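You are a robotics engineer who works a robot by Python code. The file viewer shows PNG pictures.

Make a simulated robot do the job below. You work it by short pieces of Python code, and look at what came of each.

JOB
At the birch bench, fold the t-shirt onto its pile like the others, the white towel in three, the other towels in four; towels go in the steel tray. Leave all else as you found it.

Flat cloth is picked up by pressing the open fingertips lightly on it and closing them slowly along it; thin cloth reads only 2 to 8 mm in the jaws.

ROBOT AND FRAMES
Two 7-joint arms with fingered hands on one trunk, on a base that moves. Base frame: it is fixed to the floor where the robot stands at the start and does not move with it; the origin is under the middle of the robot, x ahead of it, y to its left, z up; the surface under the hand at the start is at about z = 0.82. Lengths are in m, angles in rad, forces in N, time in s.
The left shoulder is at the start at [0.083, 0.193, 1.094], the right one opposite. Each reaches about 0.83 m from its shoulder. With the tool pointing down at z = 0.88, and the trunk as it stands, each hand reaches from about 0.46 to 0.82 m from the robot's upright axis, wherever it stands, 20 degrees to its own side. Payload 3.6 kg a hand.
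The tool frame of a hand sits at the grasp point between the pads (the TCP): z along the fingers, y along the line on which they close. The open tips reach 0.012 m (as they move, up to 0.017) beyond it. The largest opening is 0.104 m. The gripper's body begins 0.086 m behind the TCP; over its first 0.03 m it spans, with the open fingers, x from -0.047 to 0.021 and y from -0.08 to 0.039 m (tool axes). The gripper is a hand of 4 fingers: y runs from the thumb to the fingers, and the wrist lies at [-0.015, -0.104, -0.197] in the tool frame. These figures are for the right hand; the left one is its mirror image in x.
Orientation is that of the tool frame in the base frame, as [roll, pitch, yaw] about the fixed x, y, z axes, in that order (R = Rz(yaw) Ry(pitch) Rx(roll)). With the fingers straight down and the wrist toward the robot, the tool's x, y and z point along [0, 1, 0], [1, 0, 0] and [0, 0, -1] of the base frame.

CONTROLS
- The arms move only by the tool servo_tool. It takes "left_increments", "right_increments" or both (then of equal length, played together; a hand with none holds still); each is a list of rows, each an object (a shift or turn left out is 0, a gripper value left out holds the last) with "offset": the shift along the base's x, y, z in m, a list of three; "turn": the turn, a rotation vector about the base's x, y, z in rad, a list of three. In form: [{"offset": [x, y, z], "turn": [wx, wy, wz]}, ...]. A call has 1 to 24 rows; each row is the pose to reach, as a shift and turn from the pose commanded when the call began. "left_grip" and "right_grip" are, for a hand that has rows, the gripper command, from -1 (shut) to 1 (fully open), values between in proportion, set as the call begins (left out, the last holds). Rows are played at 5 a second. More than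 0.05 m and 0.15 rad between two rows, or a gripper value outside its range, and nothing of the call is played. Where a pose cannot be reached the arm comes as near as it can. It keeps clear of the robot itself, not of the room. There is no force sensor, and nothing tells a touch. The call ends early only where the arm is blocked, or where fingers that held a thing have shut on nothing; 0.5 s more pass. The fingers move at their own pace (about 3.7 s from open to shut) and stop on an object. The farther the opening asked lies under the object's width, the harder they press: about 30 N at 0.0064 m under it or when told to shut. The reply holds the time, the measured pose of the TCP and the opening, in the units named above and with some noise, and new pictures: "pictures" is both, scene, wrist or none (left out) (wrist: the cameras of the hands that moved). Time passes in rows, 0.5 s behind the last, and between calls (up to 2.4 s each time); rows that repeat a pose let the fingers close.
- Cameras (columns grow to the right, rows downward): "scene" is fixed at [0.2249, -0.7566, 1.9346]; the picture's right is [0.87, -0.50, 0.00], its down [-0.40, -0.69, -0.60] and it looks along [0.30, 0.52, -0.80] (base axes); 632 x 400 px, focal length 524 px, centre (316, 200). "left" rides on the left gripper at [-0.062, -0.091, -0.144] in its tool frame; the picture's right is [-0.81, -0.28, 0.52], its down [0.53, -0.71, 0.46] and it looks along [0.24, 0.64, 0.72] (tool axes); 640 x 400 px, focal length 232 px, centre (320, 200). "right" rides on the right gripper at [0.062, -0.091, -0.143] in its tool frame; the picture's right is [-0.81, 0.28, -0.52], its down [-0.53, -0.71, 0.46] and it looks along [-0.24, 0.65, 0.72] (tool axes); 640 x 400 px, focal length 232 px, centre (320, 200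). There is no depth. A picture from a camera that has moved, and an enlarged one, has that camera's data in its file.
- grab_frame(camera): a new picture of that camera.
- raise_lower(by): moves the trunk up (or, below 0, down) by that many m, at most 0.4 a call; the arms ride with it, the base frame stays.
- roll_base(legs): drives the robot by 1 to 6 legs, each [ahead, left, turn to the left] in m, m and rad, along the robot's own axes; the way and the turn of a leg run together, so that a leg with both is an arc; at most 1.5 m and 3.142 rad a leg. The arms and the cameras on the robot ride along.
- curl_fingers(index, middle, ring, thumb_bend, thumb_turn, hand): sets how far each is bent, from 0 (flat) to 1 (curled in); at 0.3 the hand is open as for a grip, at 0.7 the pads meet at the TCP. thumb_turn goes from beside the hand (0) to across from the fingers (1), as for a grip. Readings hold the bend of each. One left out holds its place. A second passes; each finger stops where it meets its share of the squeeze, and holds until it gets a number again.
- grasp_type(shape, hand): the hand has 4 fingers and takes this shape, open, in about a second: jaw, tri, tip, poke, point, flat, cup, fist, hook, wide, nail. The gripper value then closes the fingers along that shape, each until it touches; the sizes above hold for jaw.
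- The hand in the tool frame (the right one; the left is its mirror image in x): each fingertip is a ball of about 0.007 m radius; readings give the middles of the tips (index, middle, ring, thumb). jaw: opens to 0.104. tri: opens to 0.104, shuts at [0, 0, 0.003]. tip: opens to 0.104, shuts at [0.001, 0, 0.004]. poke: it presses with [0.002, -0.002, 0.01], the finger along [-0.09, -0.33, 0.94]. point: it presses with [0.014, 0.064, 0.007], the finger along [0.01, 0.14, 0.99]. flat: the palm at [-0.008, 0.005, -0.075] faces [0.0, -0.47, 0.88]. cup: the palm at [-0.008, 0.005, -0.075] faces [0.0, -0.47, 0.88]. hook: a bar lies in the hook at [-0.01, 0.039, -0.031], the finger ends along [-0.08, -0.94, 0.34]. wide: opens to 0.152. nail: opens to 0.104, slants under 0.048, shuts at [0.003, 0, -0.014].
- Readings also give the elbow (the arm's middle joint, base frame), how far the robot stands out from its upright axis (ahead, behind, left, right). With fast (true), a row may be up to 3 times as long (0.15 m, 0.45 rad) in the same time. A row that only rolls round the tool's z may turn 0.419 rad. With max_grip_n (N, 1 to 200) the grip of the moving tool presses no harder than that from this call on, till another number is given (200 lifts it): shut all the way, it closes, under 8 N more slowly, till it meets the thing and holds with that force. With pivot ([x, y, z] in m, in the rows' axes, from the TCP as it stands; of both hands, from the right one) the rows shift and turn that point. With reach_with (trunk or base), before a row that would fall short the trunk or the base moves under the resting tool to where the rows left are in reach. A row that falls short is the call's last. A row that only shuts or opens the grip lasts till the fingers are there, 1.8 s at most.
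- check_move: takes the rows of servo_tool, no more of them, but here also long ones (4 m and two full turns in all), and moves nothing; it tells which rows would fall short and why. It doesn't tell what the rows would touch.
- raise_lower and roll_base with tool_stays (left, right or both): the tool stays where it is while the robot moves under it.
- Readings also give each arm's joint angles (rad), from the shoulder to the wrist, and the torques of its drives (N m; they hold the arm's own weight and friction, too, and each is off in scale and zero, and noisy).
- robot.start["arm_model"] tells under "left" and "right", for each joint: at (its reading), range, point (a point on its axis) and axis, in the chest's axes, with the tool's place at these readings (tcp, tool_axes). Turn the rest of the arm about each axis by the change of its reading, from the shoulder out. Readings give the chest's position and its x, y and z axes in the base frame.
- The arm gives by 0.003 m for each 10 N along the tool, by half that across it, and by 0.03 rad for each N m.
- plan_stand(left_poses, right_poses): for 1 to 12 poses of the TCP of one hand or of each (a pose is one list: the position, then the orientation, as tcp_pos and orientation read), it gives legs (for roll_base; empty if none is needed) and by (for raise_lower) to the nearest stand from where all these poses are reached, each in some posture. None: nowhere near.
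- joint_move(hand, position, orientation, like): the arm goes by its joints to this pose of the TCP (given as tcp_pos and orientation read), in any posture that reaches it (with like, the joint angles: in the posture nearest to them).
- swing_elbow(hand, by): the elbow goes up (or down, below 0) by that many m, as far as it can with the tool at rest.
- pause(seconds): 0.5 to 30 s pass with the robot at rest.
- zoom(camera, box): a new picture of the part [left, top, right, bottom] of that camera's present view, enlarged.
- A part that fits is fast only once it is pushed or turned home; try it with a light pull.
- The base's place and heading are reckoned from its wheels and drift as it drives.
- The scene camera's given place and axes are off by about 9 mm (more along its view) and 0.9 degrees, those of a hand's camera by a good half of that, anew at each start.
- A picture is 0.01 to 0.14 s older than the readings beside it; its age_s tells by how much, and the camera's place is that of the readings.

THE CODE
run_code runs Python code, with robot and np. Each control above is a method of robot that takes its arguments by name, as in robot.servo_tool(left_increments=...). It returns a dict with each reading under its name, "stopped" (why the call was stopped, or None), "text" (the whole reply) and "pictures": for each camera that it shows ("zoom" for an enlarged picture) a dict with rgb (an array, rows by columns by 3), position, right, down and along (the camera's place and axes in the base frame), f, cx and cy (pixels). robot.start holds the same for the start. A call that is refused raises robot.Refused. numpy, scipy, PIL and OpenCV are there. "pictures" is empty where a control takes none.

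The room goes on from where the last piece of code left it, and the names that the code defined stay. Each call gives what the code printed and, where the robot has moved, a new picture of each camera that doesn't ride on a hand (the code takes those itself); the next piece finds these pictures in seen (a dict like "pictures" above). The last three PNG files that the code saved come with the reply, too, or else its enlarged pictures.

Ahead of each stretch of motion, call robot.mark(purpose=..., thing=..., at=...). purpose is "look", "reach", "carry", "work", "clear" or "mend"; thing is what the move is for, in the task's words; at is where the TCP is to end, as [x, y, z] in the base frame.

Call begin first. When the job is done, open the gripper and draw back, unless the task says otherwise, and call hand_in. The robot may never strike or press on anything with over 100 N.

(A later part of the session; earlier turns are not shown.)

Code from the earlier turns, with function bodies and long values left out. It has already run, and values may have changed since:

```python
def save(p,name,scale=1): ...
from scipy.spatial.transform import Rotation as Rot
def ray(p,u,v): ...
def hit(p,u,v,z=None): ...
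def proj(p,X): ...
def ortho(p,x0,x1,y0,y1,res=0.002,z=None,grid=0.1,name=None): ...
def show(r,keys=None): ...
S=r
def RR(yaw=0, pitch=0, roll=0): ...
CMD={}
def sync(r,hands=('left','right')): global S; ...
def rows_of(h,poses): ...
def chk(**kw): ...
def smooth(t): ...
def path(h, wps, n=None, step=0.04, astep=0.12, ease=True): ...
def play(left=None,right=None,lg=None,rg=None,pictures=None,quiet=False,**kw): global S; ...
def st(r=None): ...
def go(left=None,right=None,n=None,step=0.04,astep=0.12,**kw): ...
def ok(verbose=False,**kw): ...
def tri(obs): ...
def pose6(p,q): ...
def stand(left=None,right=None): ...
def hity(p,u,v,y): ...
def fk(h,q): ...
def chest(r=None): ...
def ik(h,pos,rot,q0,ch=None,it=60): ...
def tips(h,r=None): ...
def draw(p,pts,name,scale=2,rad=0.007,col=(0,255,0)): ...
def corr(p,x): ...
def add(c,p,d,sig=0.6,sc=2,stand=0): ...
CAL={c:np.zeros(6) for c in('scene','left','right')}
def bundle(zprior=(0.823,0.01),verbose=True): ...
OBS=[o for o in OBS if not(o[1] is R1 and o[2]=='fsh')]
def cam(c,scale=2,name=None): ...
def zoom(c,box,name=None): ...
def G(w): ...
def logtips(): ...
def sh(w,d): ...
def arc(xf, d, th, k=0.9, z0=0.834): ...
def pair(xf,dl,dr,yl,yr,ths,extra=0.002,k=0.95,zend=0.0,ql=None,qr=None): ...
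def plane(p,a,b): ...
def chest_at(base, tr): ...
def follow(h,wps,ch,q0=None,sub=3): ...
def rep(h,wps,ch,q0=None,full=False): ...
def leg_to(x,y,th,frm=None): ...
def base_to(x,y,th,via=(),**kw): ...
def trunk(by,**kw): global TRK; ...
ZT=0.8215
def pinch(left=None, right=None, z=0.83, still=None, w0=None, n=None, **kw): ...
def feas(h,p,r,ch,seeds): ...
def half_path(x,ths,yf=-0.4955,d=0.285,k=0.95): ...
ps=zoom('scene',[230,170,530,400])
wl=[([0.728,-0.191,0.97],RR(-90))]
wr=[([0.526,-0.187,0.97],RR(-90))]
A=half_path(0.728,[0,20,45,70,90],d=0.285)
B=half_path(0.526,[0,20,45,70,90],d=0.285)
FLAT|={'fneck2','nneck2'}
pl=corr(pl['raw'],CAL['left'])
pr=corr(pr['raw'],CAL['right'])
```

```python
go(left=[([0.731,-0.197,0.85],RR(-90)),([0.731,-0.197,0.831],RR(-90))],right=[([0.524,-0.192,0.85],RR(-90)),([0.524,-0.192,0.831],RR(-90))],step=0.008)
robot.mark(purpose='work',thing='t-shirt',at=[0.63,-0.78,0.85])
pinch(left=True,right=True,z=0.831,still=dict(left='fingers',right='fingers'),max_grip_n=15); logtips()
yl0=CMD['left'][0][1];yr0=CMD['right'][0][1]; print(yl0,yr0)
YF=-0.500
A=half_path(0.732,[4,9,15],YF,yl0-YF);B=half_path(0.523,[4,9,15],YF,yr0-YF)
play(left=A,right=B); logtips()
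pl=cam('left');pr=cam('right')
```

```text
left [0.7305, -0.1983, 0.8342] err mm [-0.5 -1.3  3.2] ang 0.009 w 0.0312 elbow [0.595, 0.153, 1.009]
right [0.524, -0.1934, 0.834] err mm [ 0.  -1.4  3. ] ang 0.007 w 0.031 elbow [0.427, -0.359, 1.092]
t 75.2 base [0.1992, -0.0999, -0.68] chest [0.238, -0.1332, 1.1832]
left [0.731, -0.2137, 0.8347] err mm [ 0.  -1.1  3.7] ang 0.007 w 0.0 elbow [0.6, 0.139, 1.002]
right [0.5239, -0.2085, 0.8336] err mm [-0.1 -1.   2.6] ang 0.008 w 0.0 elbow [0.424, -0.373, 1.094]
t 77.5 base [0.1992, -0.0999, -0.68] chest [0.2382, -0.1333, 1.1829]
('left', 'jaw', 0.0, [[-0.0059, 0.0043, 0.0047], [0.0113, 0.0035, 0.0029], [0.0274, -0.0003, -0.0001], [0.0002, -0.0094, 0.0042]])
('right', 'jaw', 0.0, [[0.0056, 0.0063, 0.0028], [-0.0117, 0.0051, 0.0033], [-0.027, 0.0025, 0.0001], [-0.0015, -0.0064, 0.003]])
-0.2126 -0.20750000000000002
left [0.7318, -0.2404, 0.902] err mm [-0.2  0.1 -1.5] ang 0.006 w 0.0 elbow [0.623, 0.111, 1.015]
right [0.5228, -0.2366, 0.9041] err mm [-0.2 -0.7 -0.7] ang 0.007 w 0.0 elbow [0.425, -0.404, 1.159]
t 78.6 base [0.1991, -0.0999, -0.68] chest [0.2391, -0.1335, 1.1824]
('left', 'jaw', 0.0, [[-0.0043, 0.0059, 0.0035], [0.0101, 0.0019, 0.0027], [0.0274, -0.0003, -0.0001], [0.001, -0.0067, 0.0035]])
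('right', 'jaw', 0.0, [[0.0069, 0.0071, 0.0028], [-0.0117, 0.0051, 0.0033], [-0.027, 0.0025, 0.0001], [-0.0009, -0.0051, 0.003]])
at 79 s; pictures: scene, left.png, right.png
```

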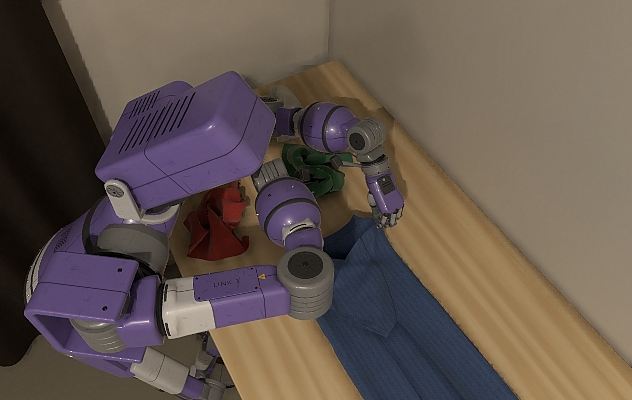

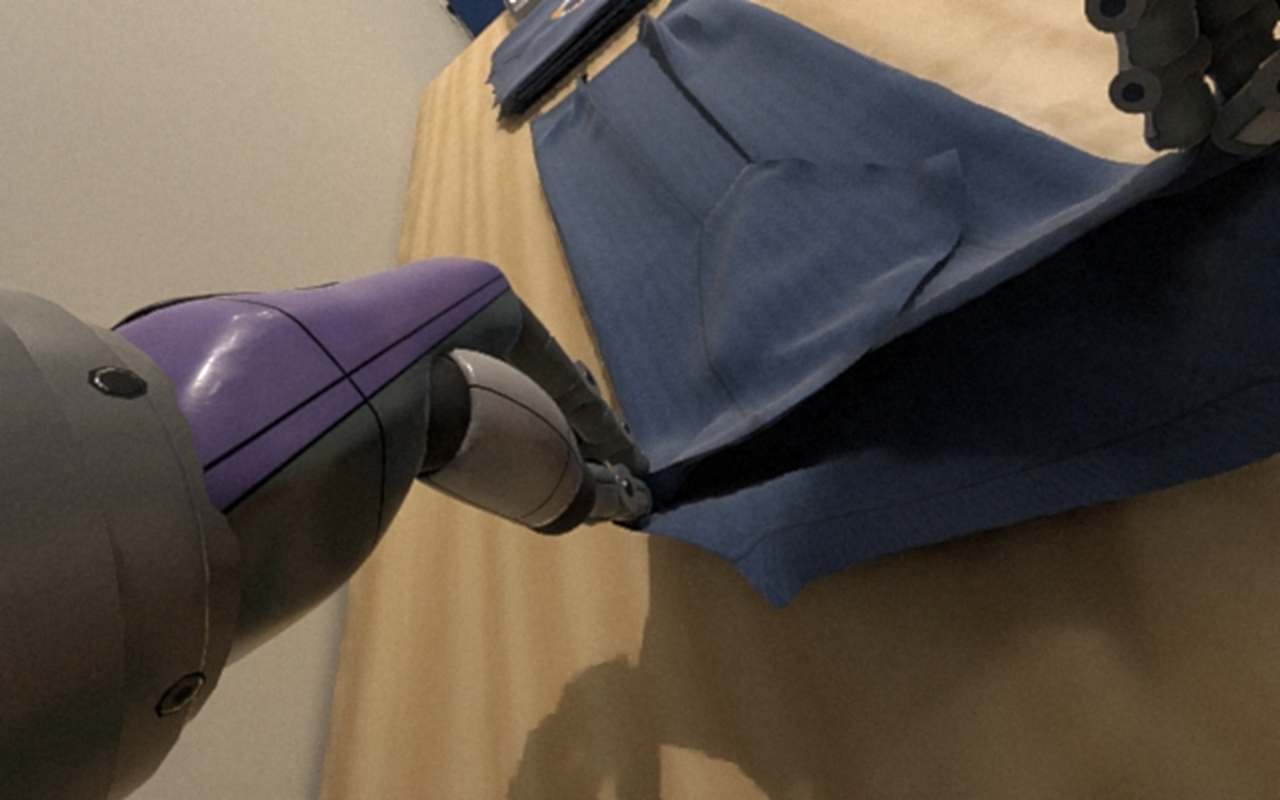

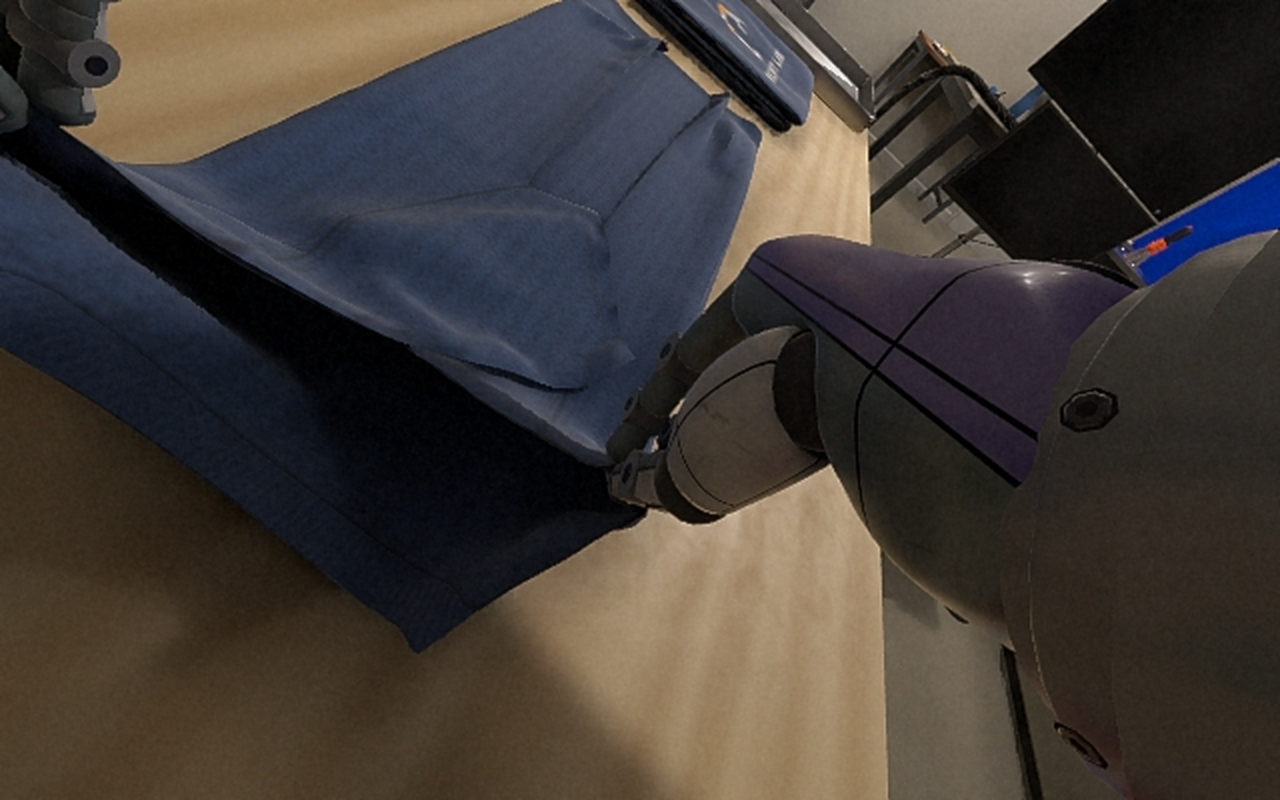

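```python
ths=[21,28,35,42,49,56,63,70,77,84,90]
A=half_path(0.733,ths,YF,yl0-YF);B=half_path(0.520,ths,YF,yr0-YF)
if ok(True,left=A,right=B):
    play(left=A,right=B); logtips()
    pl=cam('left');pr=cam('right')
```

```text
left [0.733, -0.4996, 1.1048] err mm [ 0.   0.4 -2.2] ang 0.007 w 0.0 elbow [0.635, -0.168, 1.165]
right [0.5205, -0.5001, 1.1108] err mm [ 0.5 -0.1 -1.1] ang 0.006 w 0.0 elbow [0.253, -0.537, 1.33]
t 81.8 base [0.1992, -0.0998, -0.679] chest [0.2393, -0.1328, 1.1837]
('left', 'jaw', 0.0, [[-0.0043, 0.0059, 0.0035], [0.0101, 0.0019, 0.0027], [0.0274, -0.0003, -0.0001], [0.0005, -0.0065, 0.004]])
('right', 'jaw', 0.0, [[0.0069, 0.0071, 0.0028], [-0.0117, 0.0051, 0.0033], [-0.027, 0.0025, 0.0001], [-0.0009, -0.0051, 0.003]])
at 83 s; pictures: scene, left.png, right.png
```

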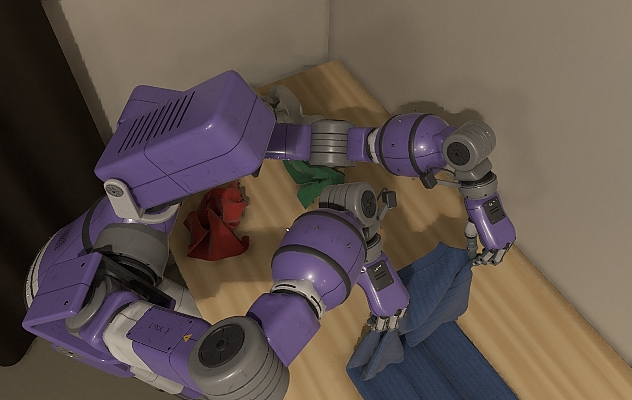

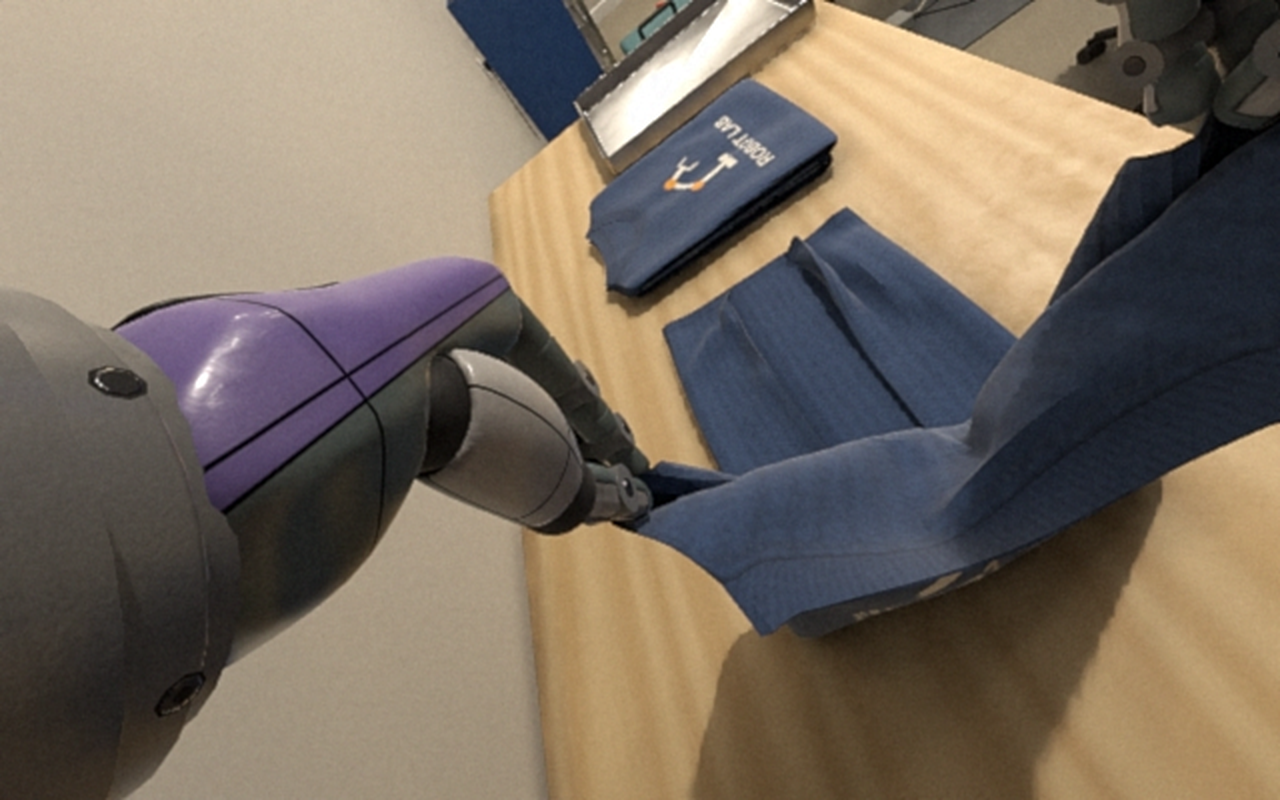

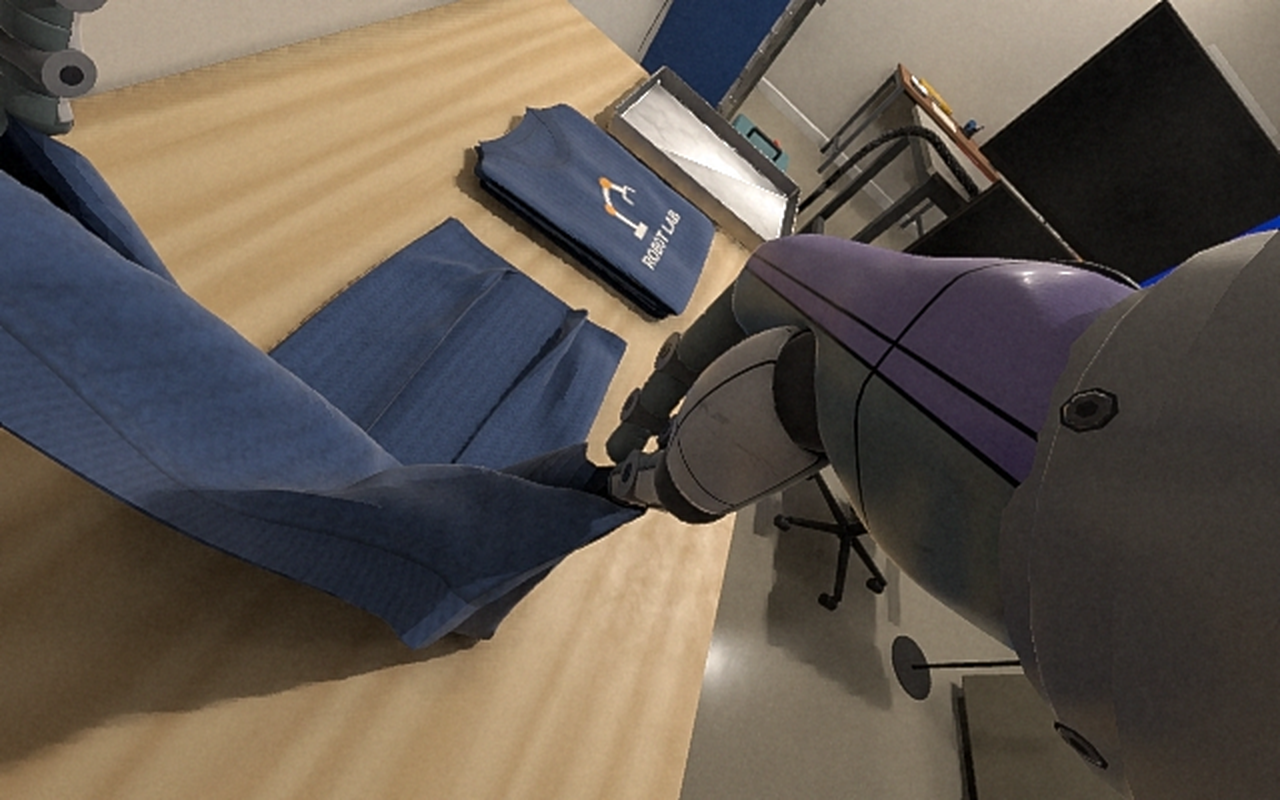

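```python
for nm,a,b in [('hem far',(665,326),(452,217)),('hem near',(847,208),(628,344)),('tray rim far-far',(574,102),(666,67)),('tray rim near-far',(610,152),(612,113)),('pile nl',(836,139),(676,314)),('dot1',(696,186),(609,210))]:
    print(nm,tri([(pl,a[0]/2,a[1]/2),(pr,b[0]/2,b[1]/2)]),hit(pl,a[0]/2,a[1]/2,0.825).round(3),hit(pr,b[0]/2,b[1]/2,0.825).round(3))
zs3=zoom('scene',[320,220,540,400],'z1.png')
zt1=zoom('right',[220,20,420,170],'z2.png');zt2=zoom('left',[250,0,450,160],'z3.png')
```

```text
hem far (array([ 0.731 , -0.8407,  0.8412]), [array([0.1, 0.1]), array([ 0.1, -0.1])]) [ 0.733 -0.859  0.825] [ 0.737 -0.857  0.825]
hem near (array([ 0.4736, -0.8576,  0.8153]), [array([-0. , -0.1]), array([-0. ,  0.1])]) [ 0.478 -0.847  0.825] [ 0.476 -0.848  0.825]
tray rim far-far (array([ 0.6749, -1.7378,  0.8148]), [array([0.1, 0.2]), array([ 0.1, -0.2])]) [ 0.675 -1.709  0.825] [ 0.672 -1.703  0.825]
tray rim near-far (array([ 0.6687, -1.1726,  0.905 ]), [array([1. , 1.1]), array([ 0.6, -1.5])]) [ 0.669 -1.366  0.825] [ 0.688 -1.337  0.825]
pile nl (array([ 0.4381, -0.9228,  0.8556]), [array([0.5, 0.6]), array([ 0.3, -0.6])]) [ 0.419 -0.967  0.825] [ 0.428 -0.959  0.825]
dot1 (array([ 0.5924, -1.0491,  0.8421]), [array([0.4, 0.5]), array([ 0.3, -0.6])]) [ 0.589 -1.08   0.825] [ 0.593 -1.072  0.825]
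at 86 s; pictures: z1.png, z2.png, z3.png
```

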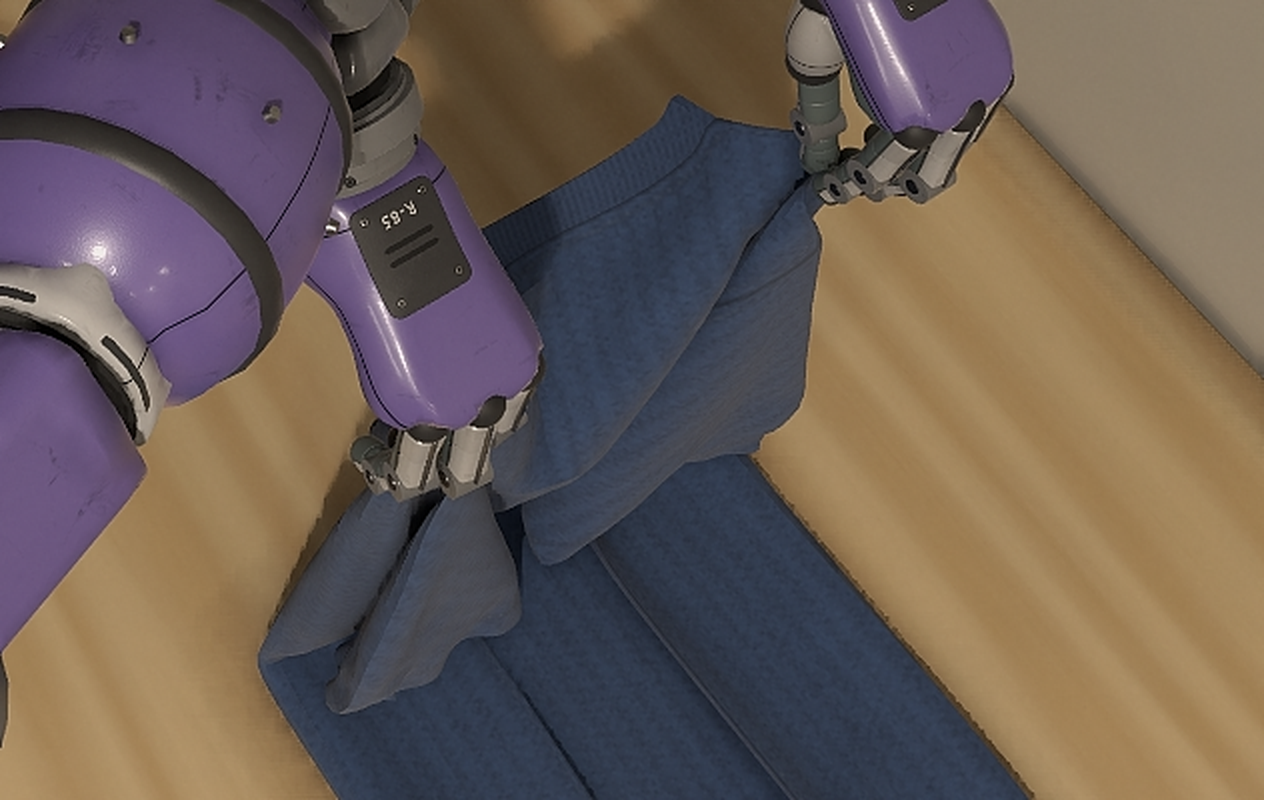

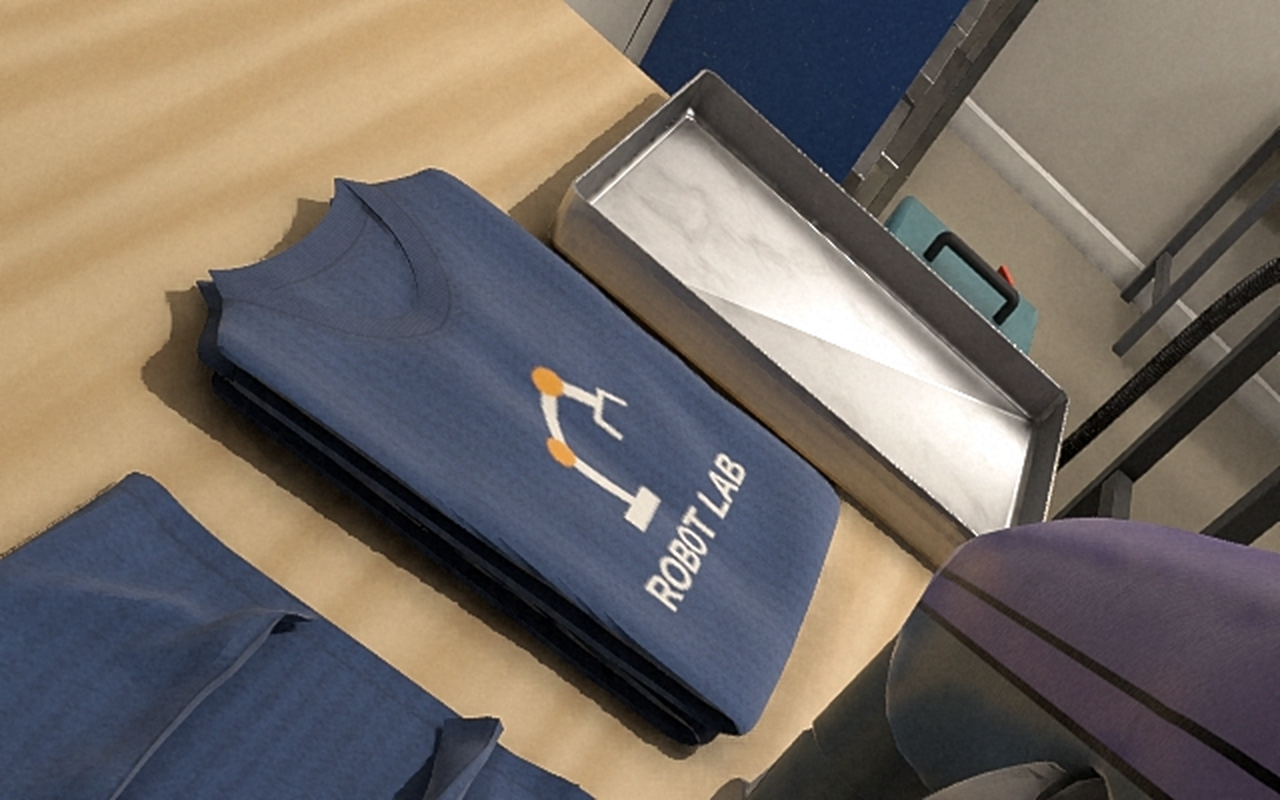

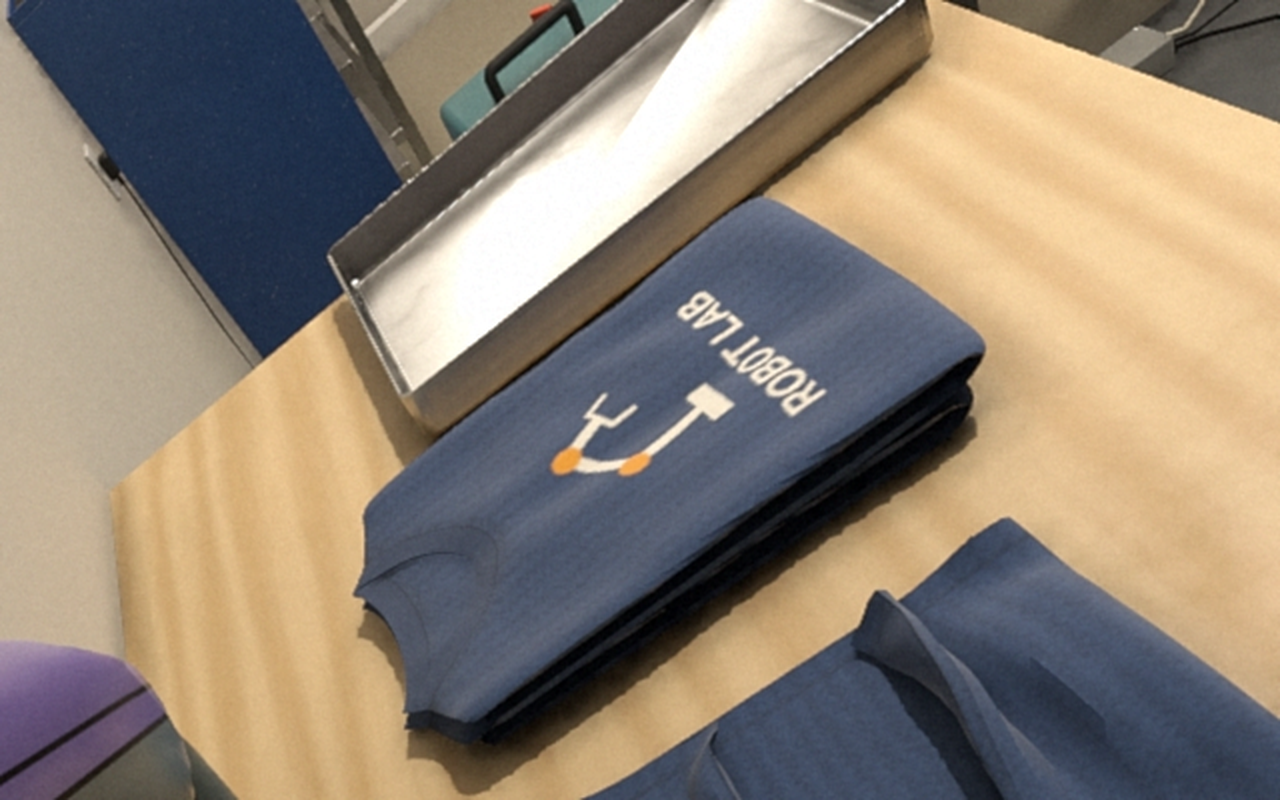

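```python
def to_cur(w,base):
    b=S['robot x, y, heading']; Rz=Rot.from_euler('z',b[2]-base[2])
    return [(np.r_[b[0],b[1],0]+Rz.apply(np.array(p,float)-[base[0],base[1],0]),Rz*q) for p,q in w]
def ok_at(base,verbose=True,**kw): return ok(verbose,**{h:to_cur(w,base) for h,w in kw.items()})
b=S['robot x, y, heading']
for by_ in(-0.42,-0.46):
    ths=[90,110,130,150,170,180]
    A=half_path(0.72,ths,YF,0.29)+[([0.715,-0.87,0.85],RR(-90))];B=half_path(0.505,ths,YF,0.29)+[([0.50,-0.87,0.85],RR(-90))]
    print(by_,ok_at((0.20,by_,b[2]),left=A,right=B))
```

```text
right hand would fall short: row 1, 2 (row 1: the arm would meet the robot's body; short by 0.147 m and 0.0 rad; another posture of the arm reaches the last pose; with reach_with the robot looks for a place from which the rows are in reach)
-0.42 False
right hand would fall short: row 1, 2 (row 1: the arm would meet the robot's body; short by 0.179 m and 0.0 rad; another posture of the arm reaches the last pose; with reach_with the robot looks for a place from which the rows are in reach)
-0.46 False
at 86 s; pictures: scene
```

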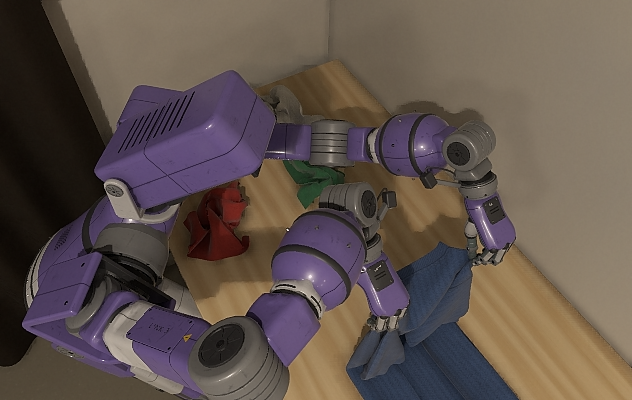

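```python
for base in [(0.20,-0.26,b[2]),(0.20,-0.30,b[2]),(0.20,-0.34,b[2]),(0.15,-0.36,b[2]),(0.15,-0.40,-0.55),(0.13,-0.44,-0.55)]:
    ths=[90,105,120,135,150,165,180]
    A=half_path(0.72,ths,YF,0.29)+[([0.715,-0.87,0.85],RR(-90))];B=half_path(0.505,ths,YF,0.29)+[([0.50,-0.87,0.85],RR(-90))]
    a={h+'_increments':rows_of(h,to_cur(w,base)) for h,w in(('left',A),('right',B))}
    print(base,[l[:150] for l in robot.check_move(**a)['text'].split('\n') if 'fingertips' not in l])
```

```text
(0.2, -0.26, -0.679) ['left hand would fall short: row 6, 7, 8 (row 6: the arm is stretched; short by 0.035 m and 0.0 rad; no clear posture reaches the last pose from here; ']
(0.2, -0.3, -0.679) ['left hand would fall short: row 7, 8 (row 7: the arm is stretched; short by 0.046 m and 0.0 rad; no clear posture reaches the last pose from here; it ', "right hand would fall short: row 1 (row 1: the arm would meet the robot's body; short by 0.024 m and 0.0 rad; another posture of the arm reaches the l"]
(0.2, -0.34, -0.679) ['left hand would fall short: row 8 (row 8: the arm is stretched; short by 0.069 m and 0.0 rad; the last pose is in reach with the trunk moved by -0.25 ', "right hand would fall short: row 1 (row 1: the arm would meet the robot's body; short by 0.071 m and 0.0 rad; another posture of the arm reaches the l"]
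(0.15, -0.36, -0.679) ['left hand would fall short: row 7, 8 (row 7: the arm is stretched; short by 0.018 m and 0.0 rad; no clear posture reaches the last pose from here; it ', "right hand would fall short: row 1 (row 1: the arm would meet the robot's body; short by 0.033 m and 0.0 rad; another posture of the arm reaches the l"]
(0.15, -0.4, -0.55) ['left hand would fall short: row 7, 8 (row 7: the arm is stretched; short by 0.012 m and 0.0 rad; no clear posture reaches the last pose from here; it ', "right hand would fall short: row 1 (row 1: the arm would meet the robot's body; short by 0.045 m and 0.017 rad; another posture of the arm reaches the"]
(0.13, -0.44, -0.55) ['left hand would fall short: row 8 (row 8: the arm is stretched; short by 0.072 m and 0.0 rad; the last pose is in reach with the trunk moved by -0.2 m', "right hand would fall short: row 1 (row 1: the arm would meet the robot's body; short by 0.017 m and 0.0 rad; another posture of the arm reaches the l"]
at 86 s; pictures: scene
```

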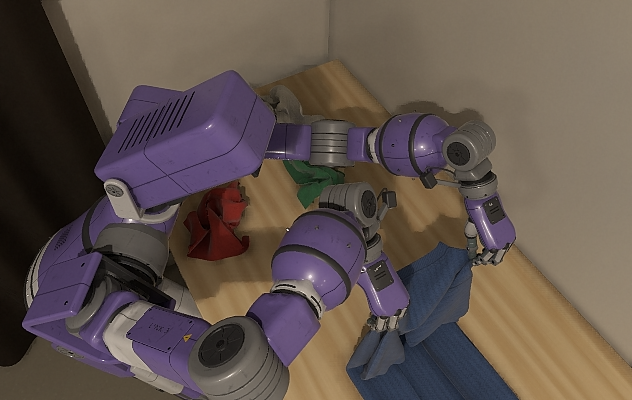

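```python
base_to(0.20,-0.255,b[2],tool_stays='both')
def half2(ths,xc0=0.6265,xc1=0.611,hw=0.1065):
    A=[];B=[]
    for th in ths:
        xc=xc0+(xc1-xc0)*(th-90)/90
        A+=half_path(xc+hw,[th],YF,yl0-YF);B+=half_path(xc-hw,[th],YF,yr0-YF)
    return A,B
A,B=half2([96,102,108,114,120,126,132,138])
if ok(True,left=A,right=B):
    play(left=A,right=B); logtips()
    pl=cam('left');pr=cam('right')
    zs3=zoom('scene',[320,220,560,400],'z1.png')
```

```text
left [0.7327, -0.4999, 1.1049] err mm [0. 0. 0.] ang 0.000 w 0.0 elbow [0.673, -0.192, 1.111]
right [0.5197, -0.5, 1.1103] err mm [0. 0. 0.] ang 0.000 w 0.0 elbow [0.313, -0.609, 1.347]
t 89.1 base [0.2008, -0.2253, -0.684] chest [0.2395, -0.2595, 1.1837]
took 7.299999999999997
left [0.7245, -0.6824, 0.9983] err mm [-0.2  0.5 -0.4] ang 0.005 w 0.0 elbow [0.604, -0.33, 1.13]
right [0.5119, -0.6866, 1.0013] err mm [ 0.2 -0.4 -0.3] ang 0.005 w 0.0 elbow [0.242, -0.694, 1.28]
t 91.7 base [0.2008, -0.2254, -0.684] chest [0.2394, -0.2592, 1.1842]
('left', 'jaw', 0.0, [[-0.0043, 0.0059, 0.0035], [0.0091, 0.0028, 0.0025], [0.0274, -0.0003, -0.0001], [0.0005, -0.0065, 0.004]])
('right', 'jaw', 0.0, [[0.0069, 0.0071, 0.0028], [-0.0117, 0.0051, 0.0033], [-0.027, 0.0025, 0.0001], [-0.0009, -0.0051, 0.003]])
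at 92 s; pictures: scene, left.png, right.png, z1.png
```

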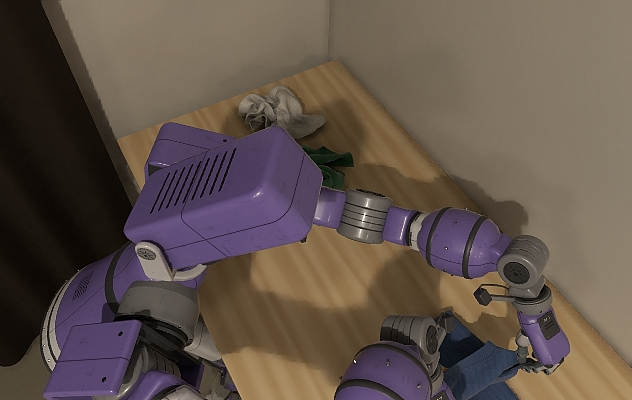

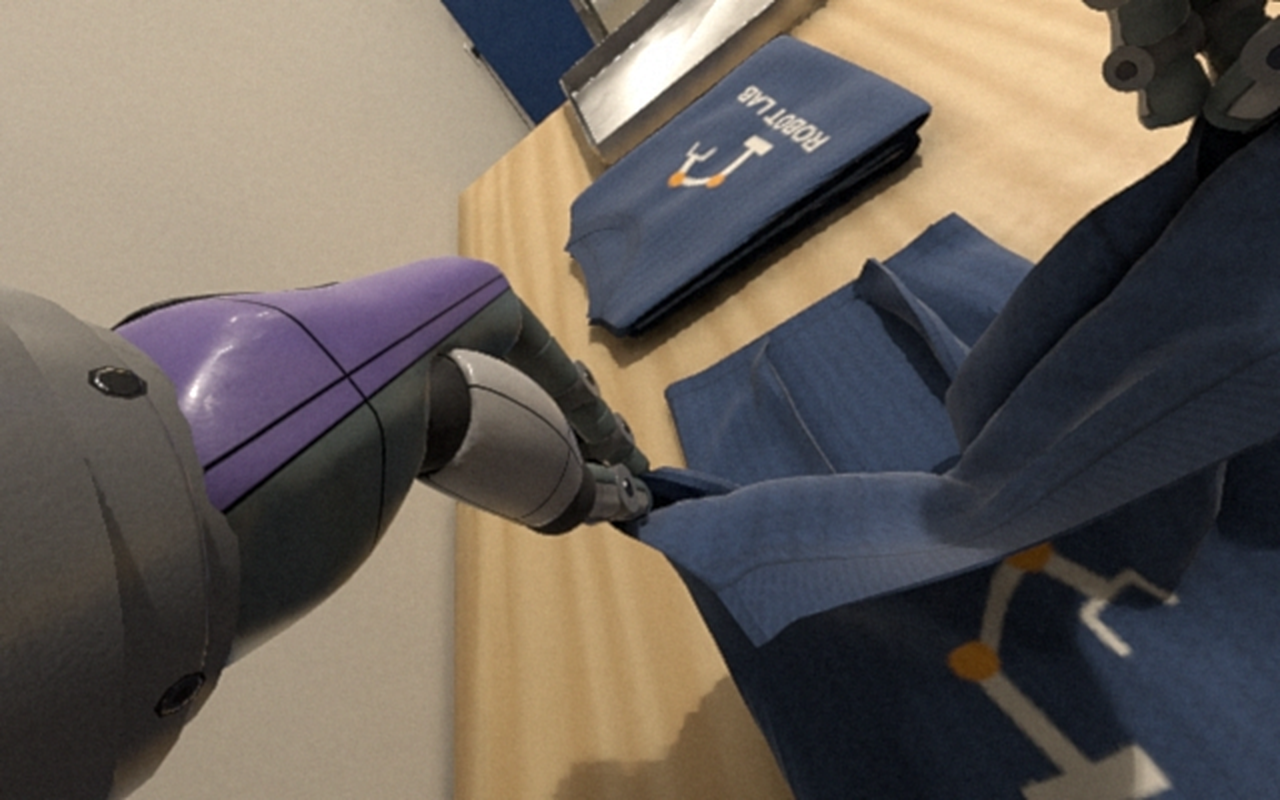

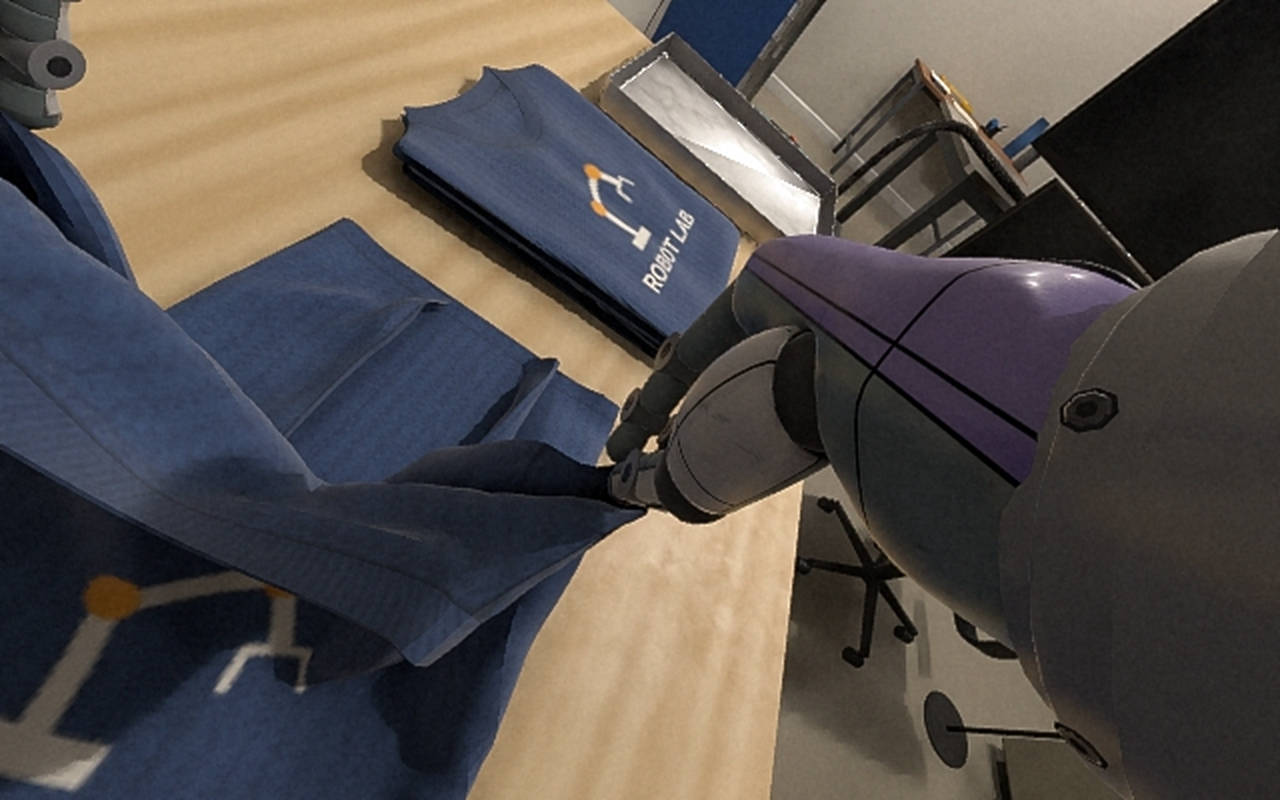

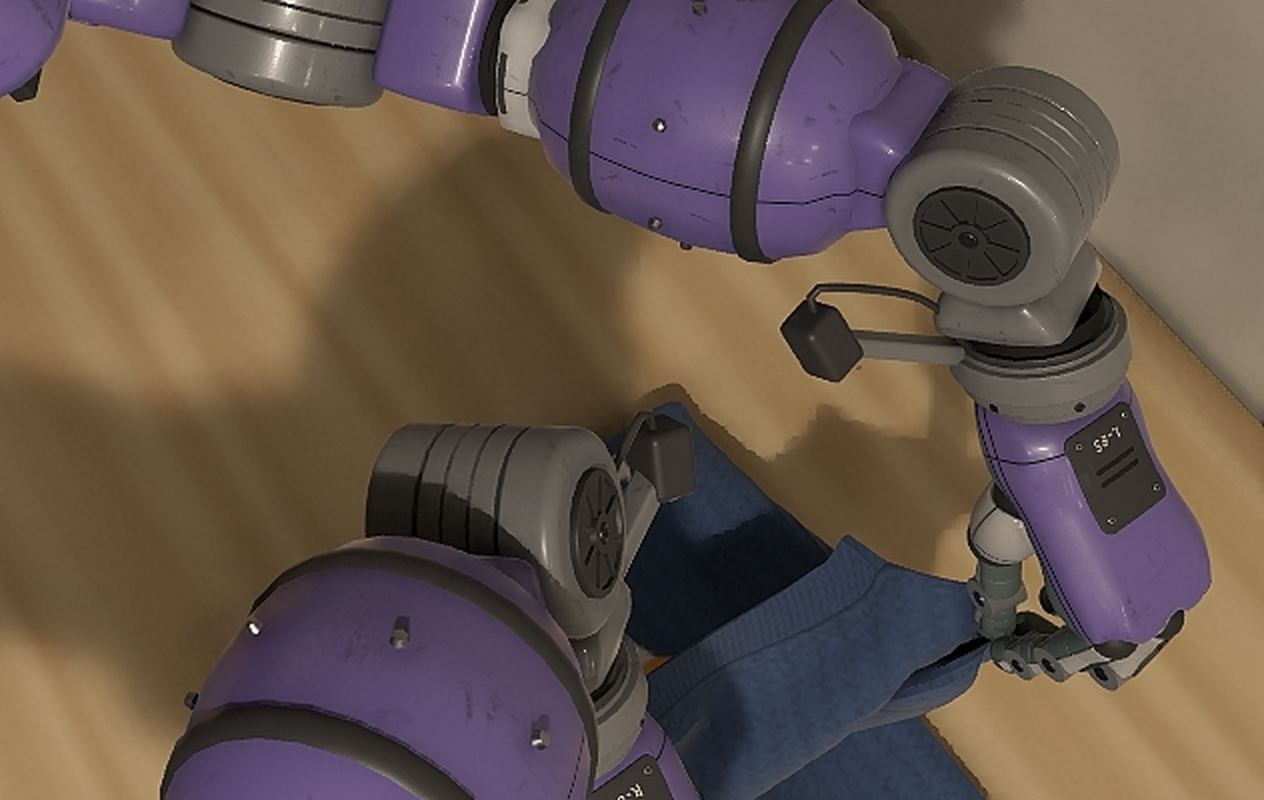

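```python
b=S['robot x, y, heading']
A,B=half2([138,150,165,180])
A+=[([0.715,-0.88,0.85],RR(-90))];B+=[([0.505,-0.88,0.85],RR(-90))]
for by_ in(-0.44,-0.48,-0.5): print(by_,ok_at((0.20,by_,b[2]),left=A,right=B))
```

```text
-0.44 True
-0.48 True
-0.5 True
at 92 s; pictures: scene
```

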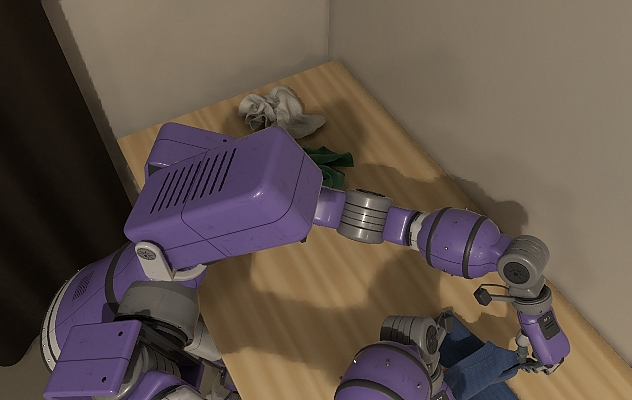

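```python
r=base_to(0.20,-0.475,b[2],tool_stays='both'); print(r['text'][:300])
pl=cam('left');pr=cam('right')
ortho(pl,0.35,0.85,-1.25,-0.45,0.0007,grid=0.05,z=0.824,name='o1.png');
```

```text
left [0.7242, -0.6833, 0.9986] err mm [0. 0. 0.] ang 0.000 w 0.0 elbow [0.658, -0.348, 1.04]
right [0.5112, -0.6861, 1.0017] err mm [0. 0. 0.] ang 0.000 w 0.0 elbow [0.374, -0.828, 1.292]
t 98.0 base [0.1956, -0.4752, -0.685] chest [0.2392, -0.5084, 1.183]
took 6.299999999999997
time_s: 98.0
left_tcp_pos: [0.7242, -0.6833, 0.9986]
left_orientation: [3.138, 0.0, 0.0]
left_gripper_width: 0.0
left_shape: jaw
left_bend: [0.7, 0.71, 0.72, 0.7, 1.0]
left_fingertips: [[-0.0043, 0.0059, 0.0035], [0.0091, 0.0028, 0.0025], [0.0274, -0.0003, -0.0001], [0.0005, -0.0065, 0.004]]
left_jo
at 98 s; pictures: scene, left.png, right.png, o1.png
```

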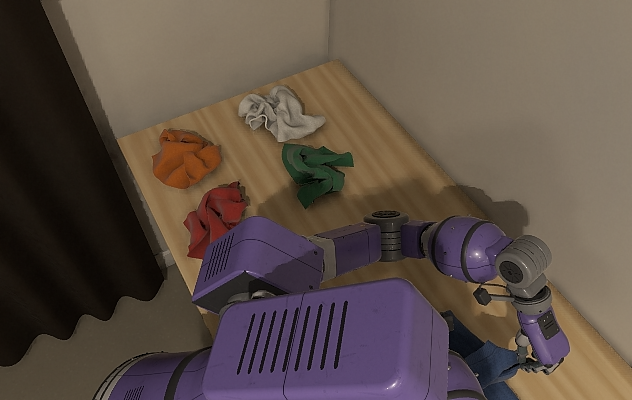

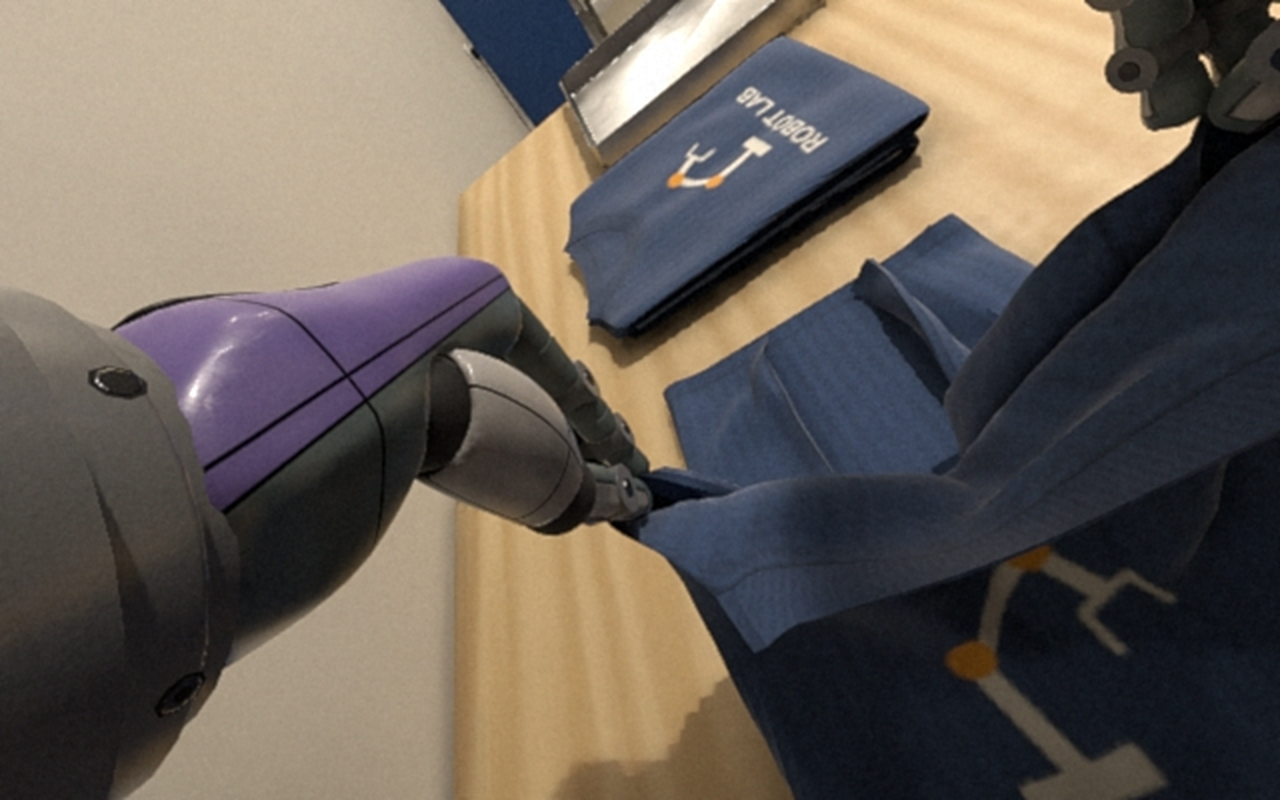

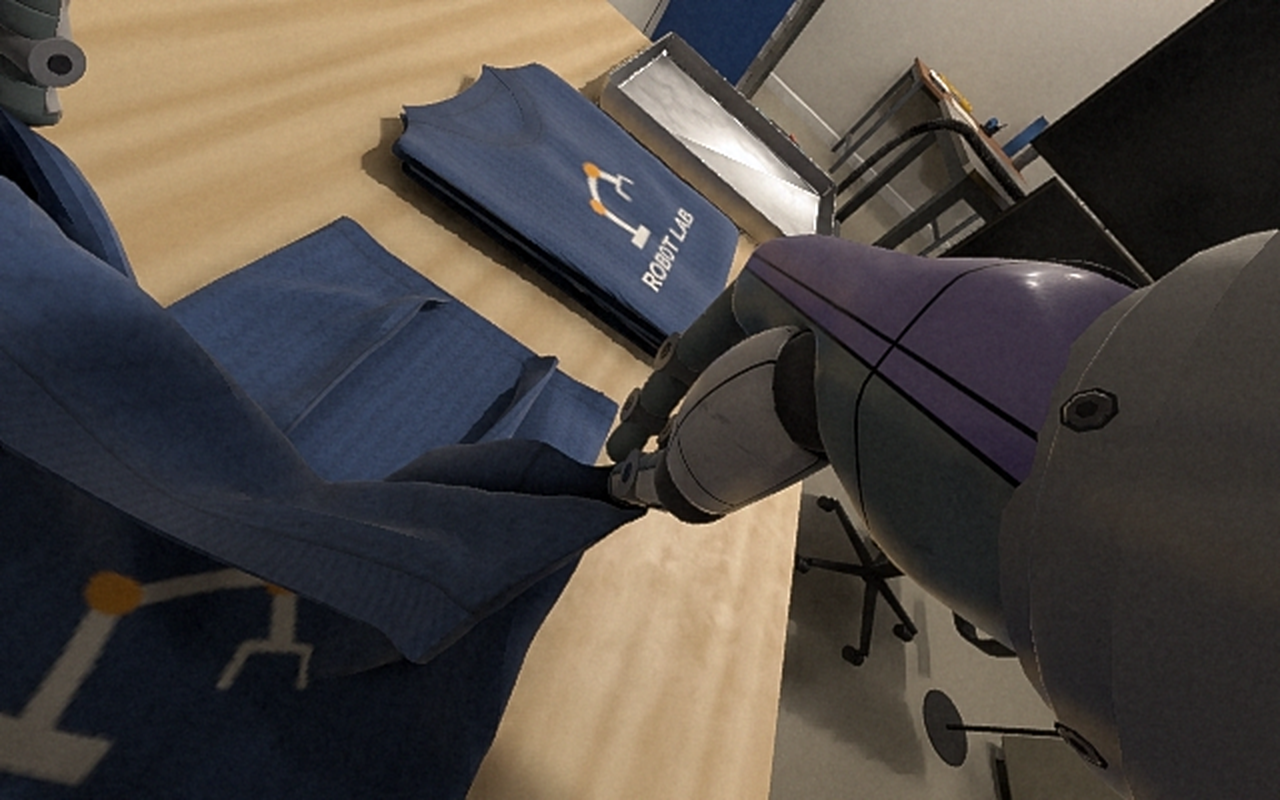

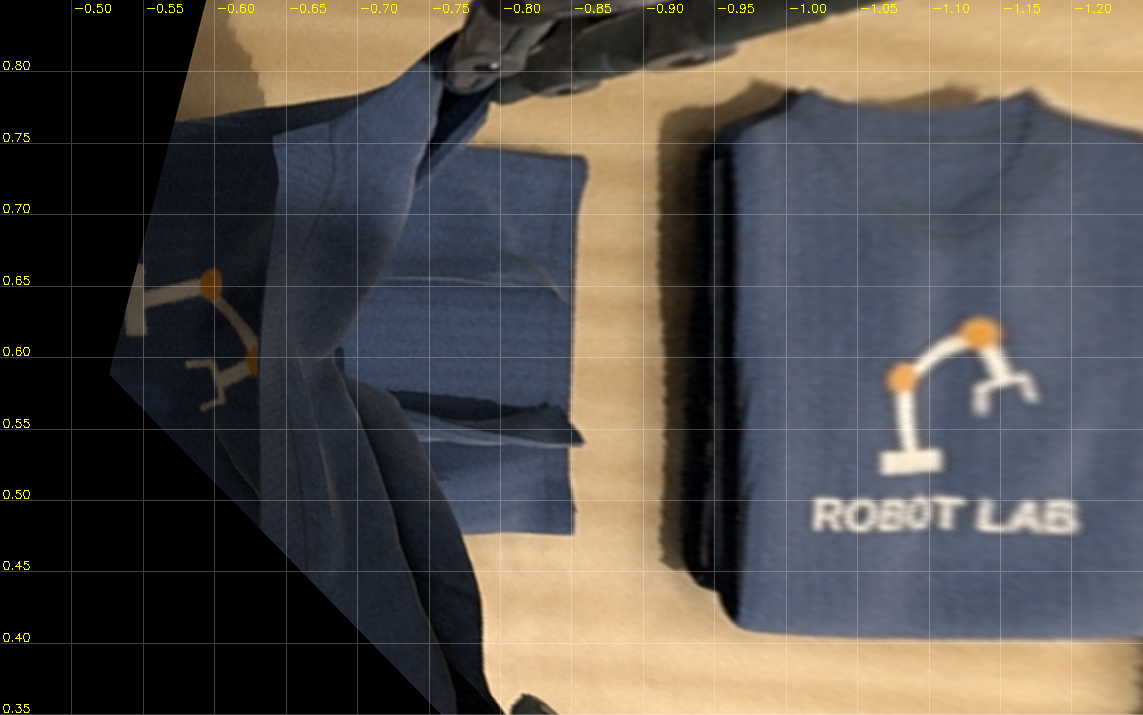

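```python
q=RR(-90)
wl=[([0.720,-0.745,0.935],q),([0.717,-0.790,0.885],q),([0.716,-0.810,0.850],q)]
wr=[([0.507,-0.748,0.935],q),([0.504,-0.790,0.885],q),([0.503,-0.808,0.850],q)]
if ok(True,left=wl,right=wr):
    go(left=wl,right=wr,step=0.025)
    pl=cam('left');pr=cam('right')
```

```text
left [0.7165, -0.8102, 0.8499] err mm [ 0.5 -0.2 -0.1] ang 0.004 w 0.0 elbow [0.621, -0.443, 0.993]
right [0.5033, -0.808, 0.8497] err mm [ 0.3  0.  -0.3] ang 0.004 w 0.0 elbow [0.339, -0.903, 1.197]
t 100.4 base [0.1956, -0.4753, -0.685] chest [0.2394, -0.5085, 1.1825]
at 101 s; pictures: scene, left.png, right.png
```

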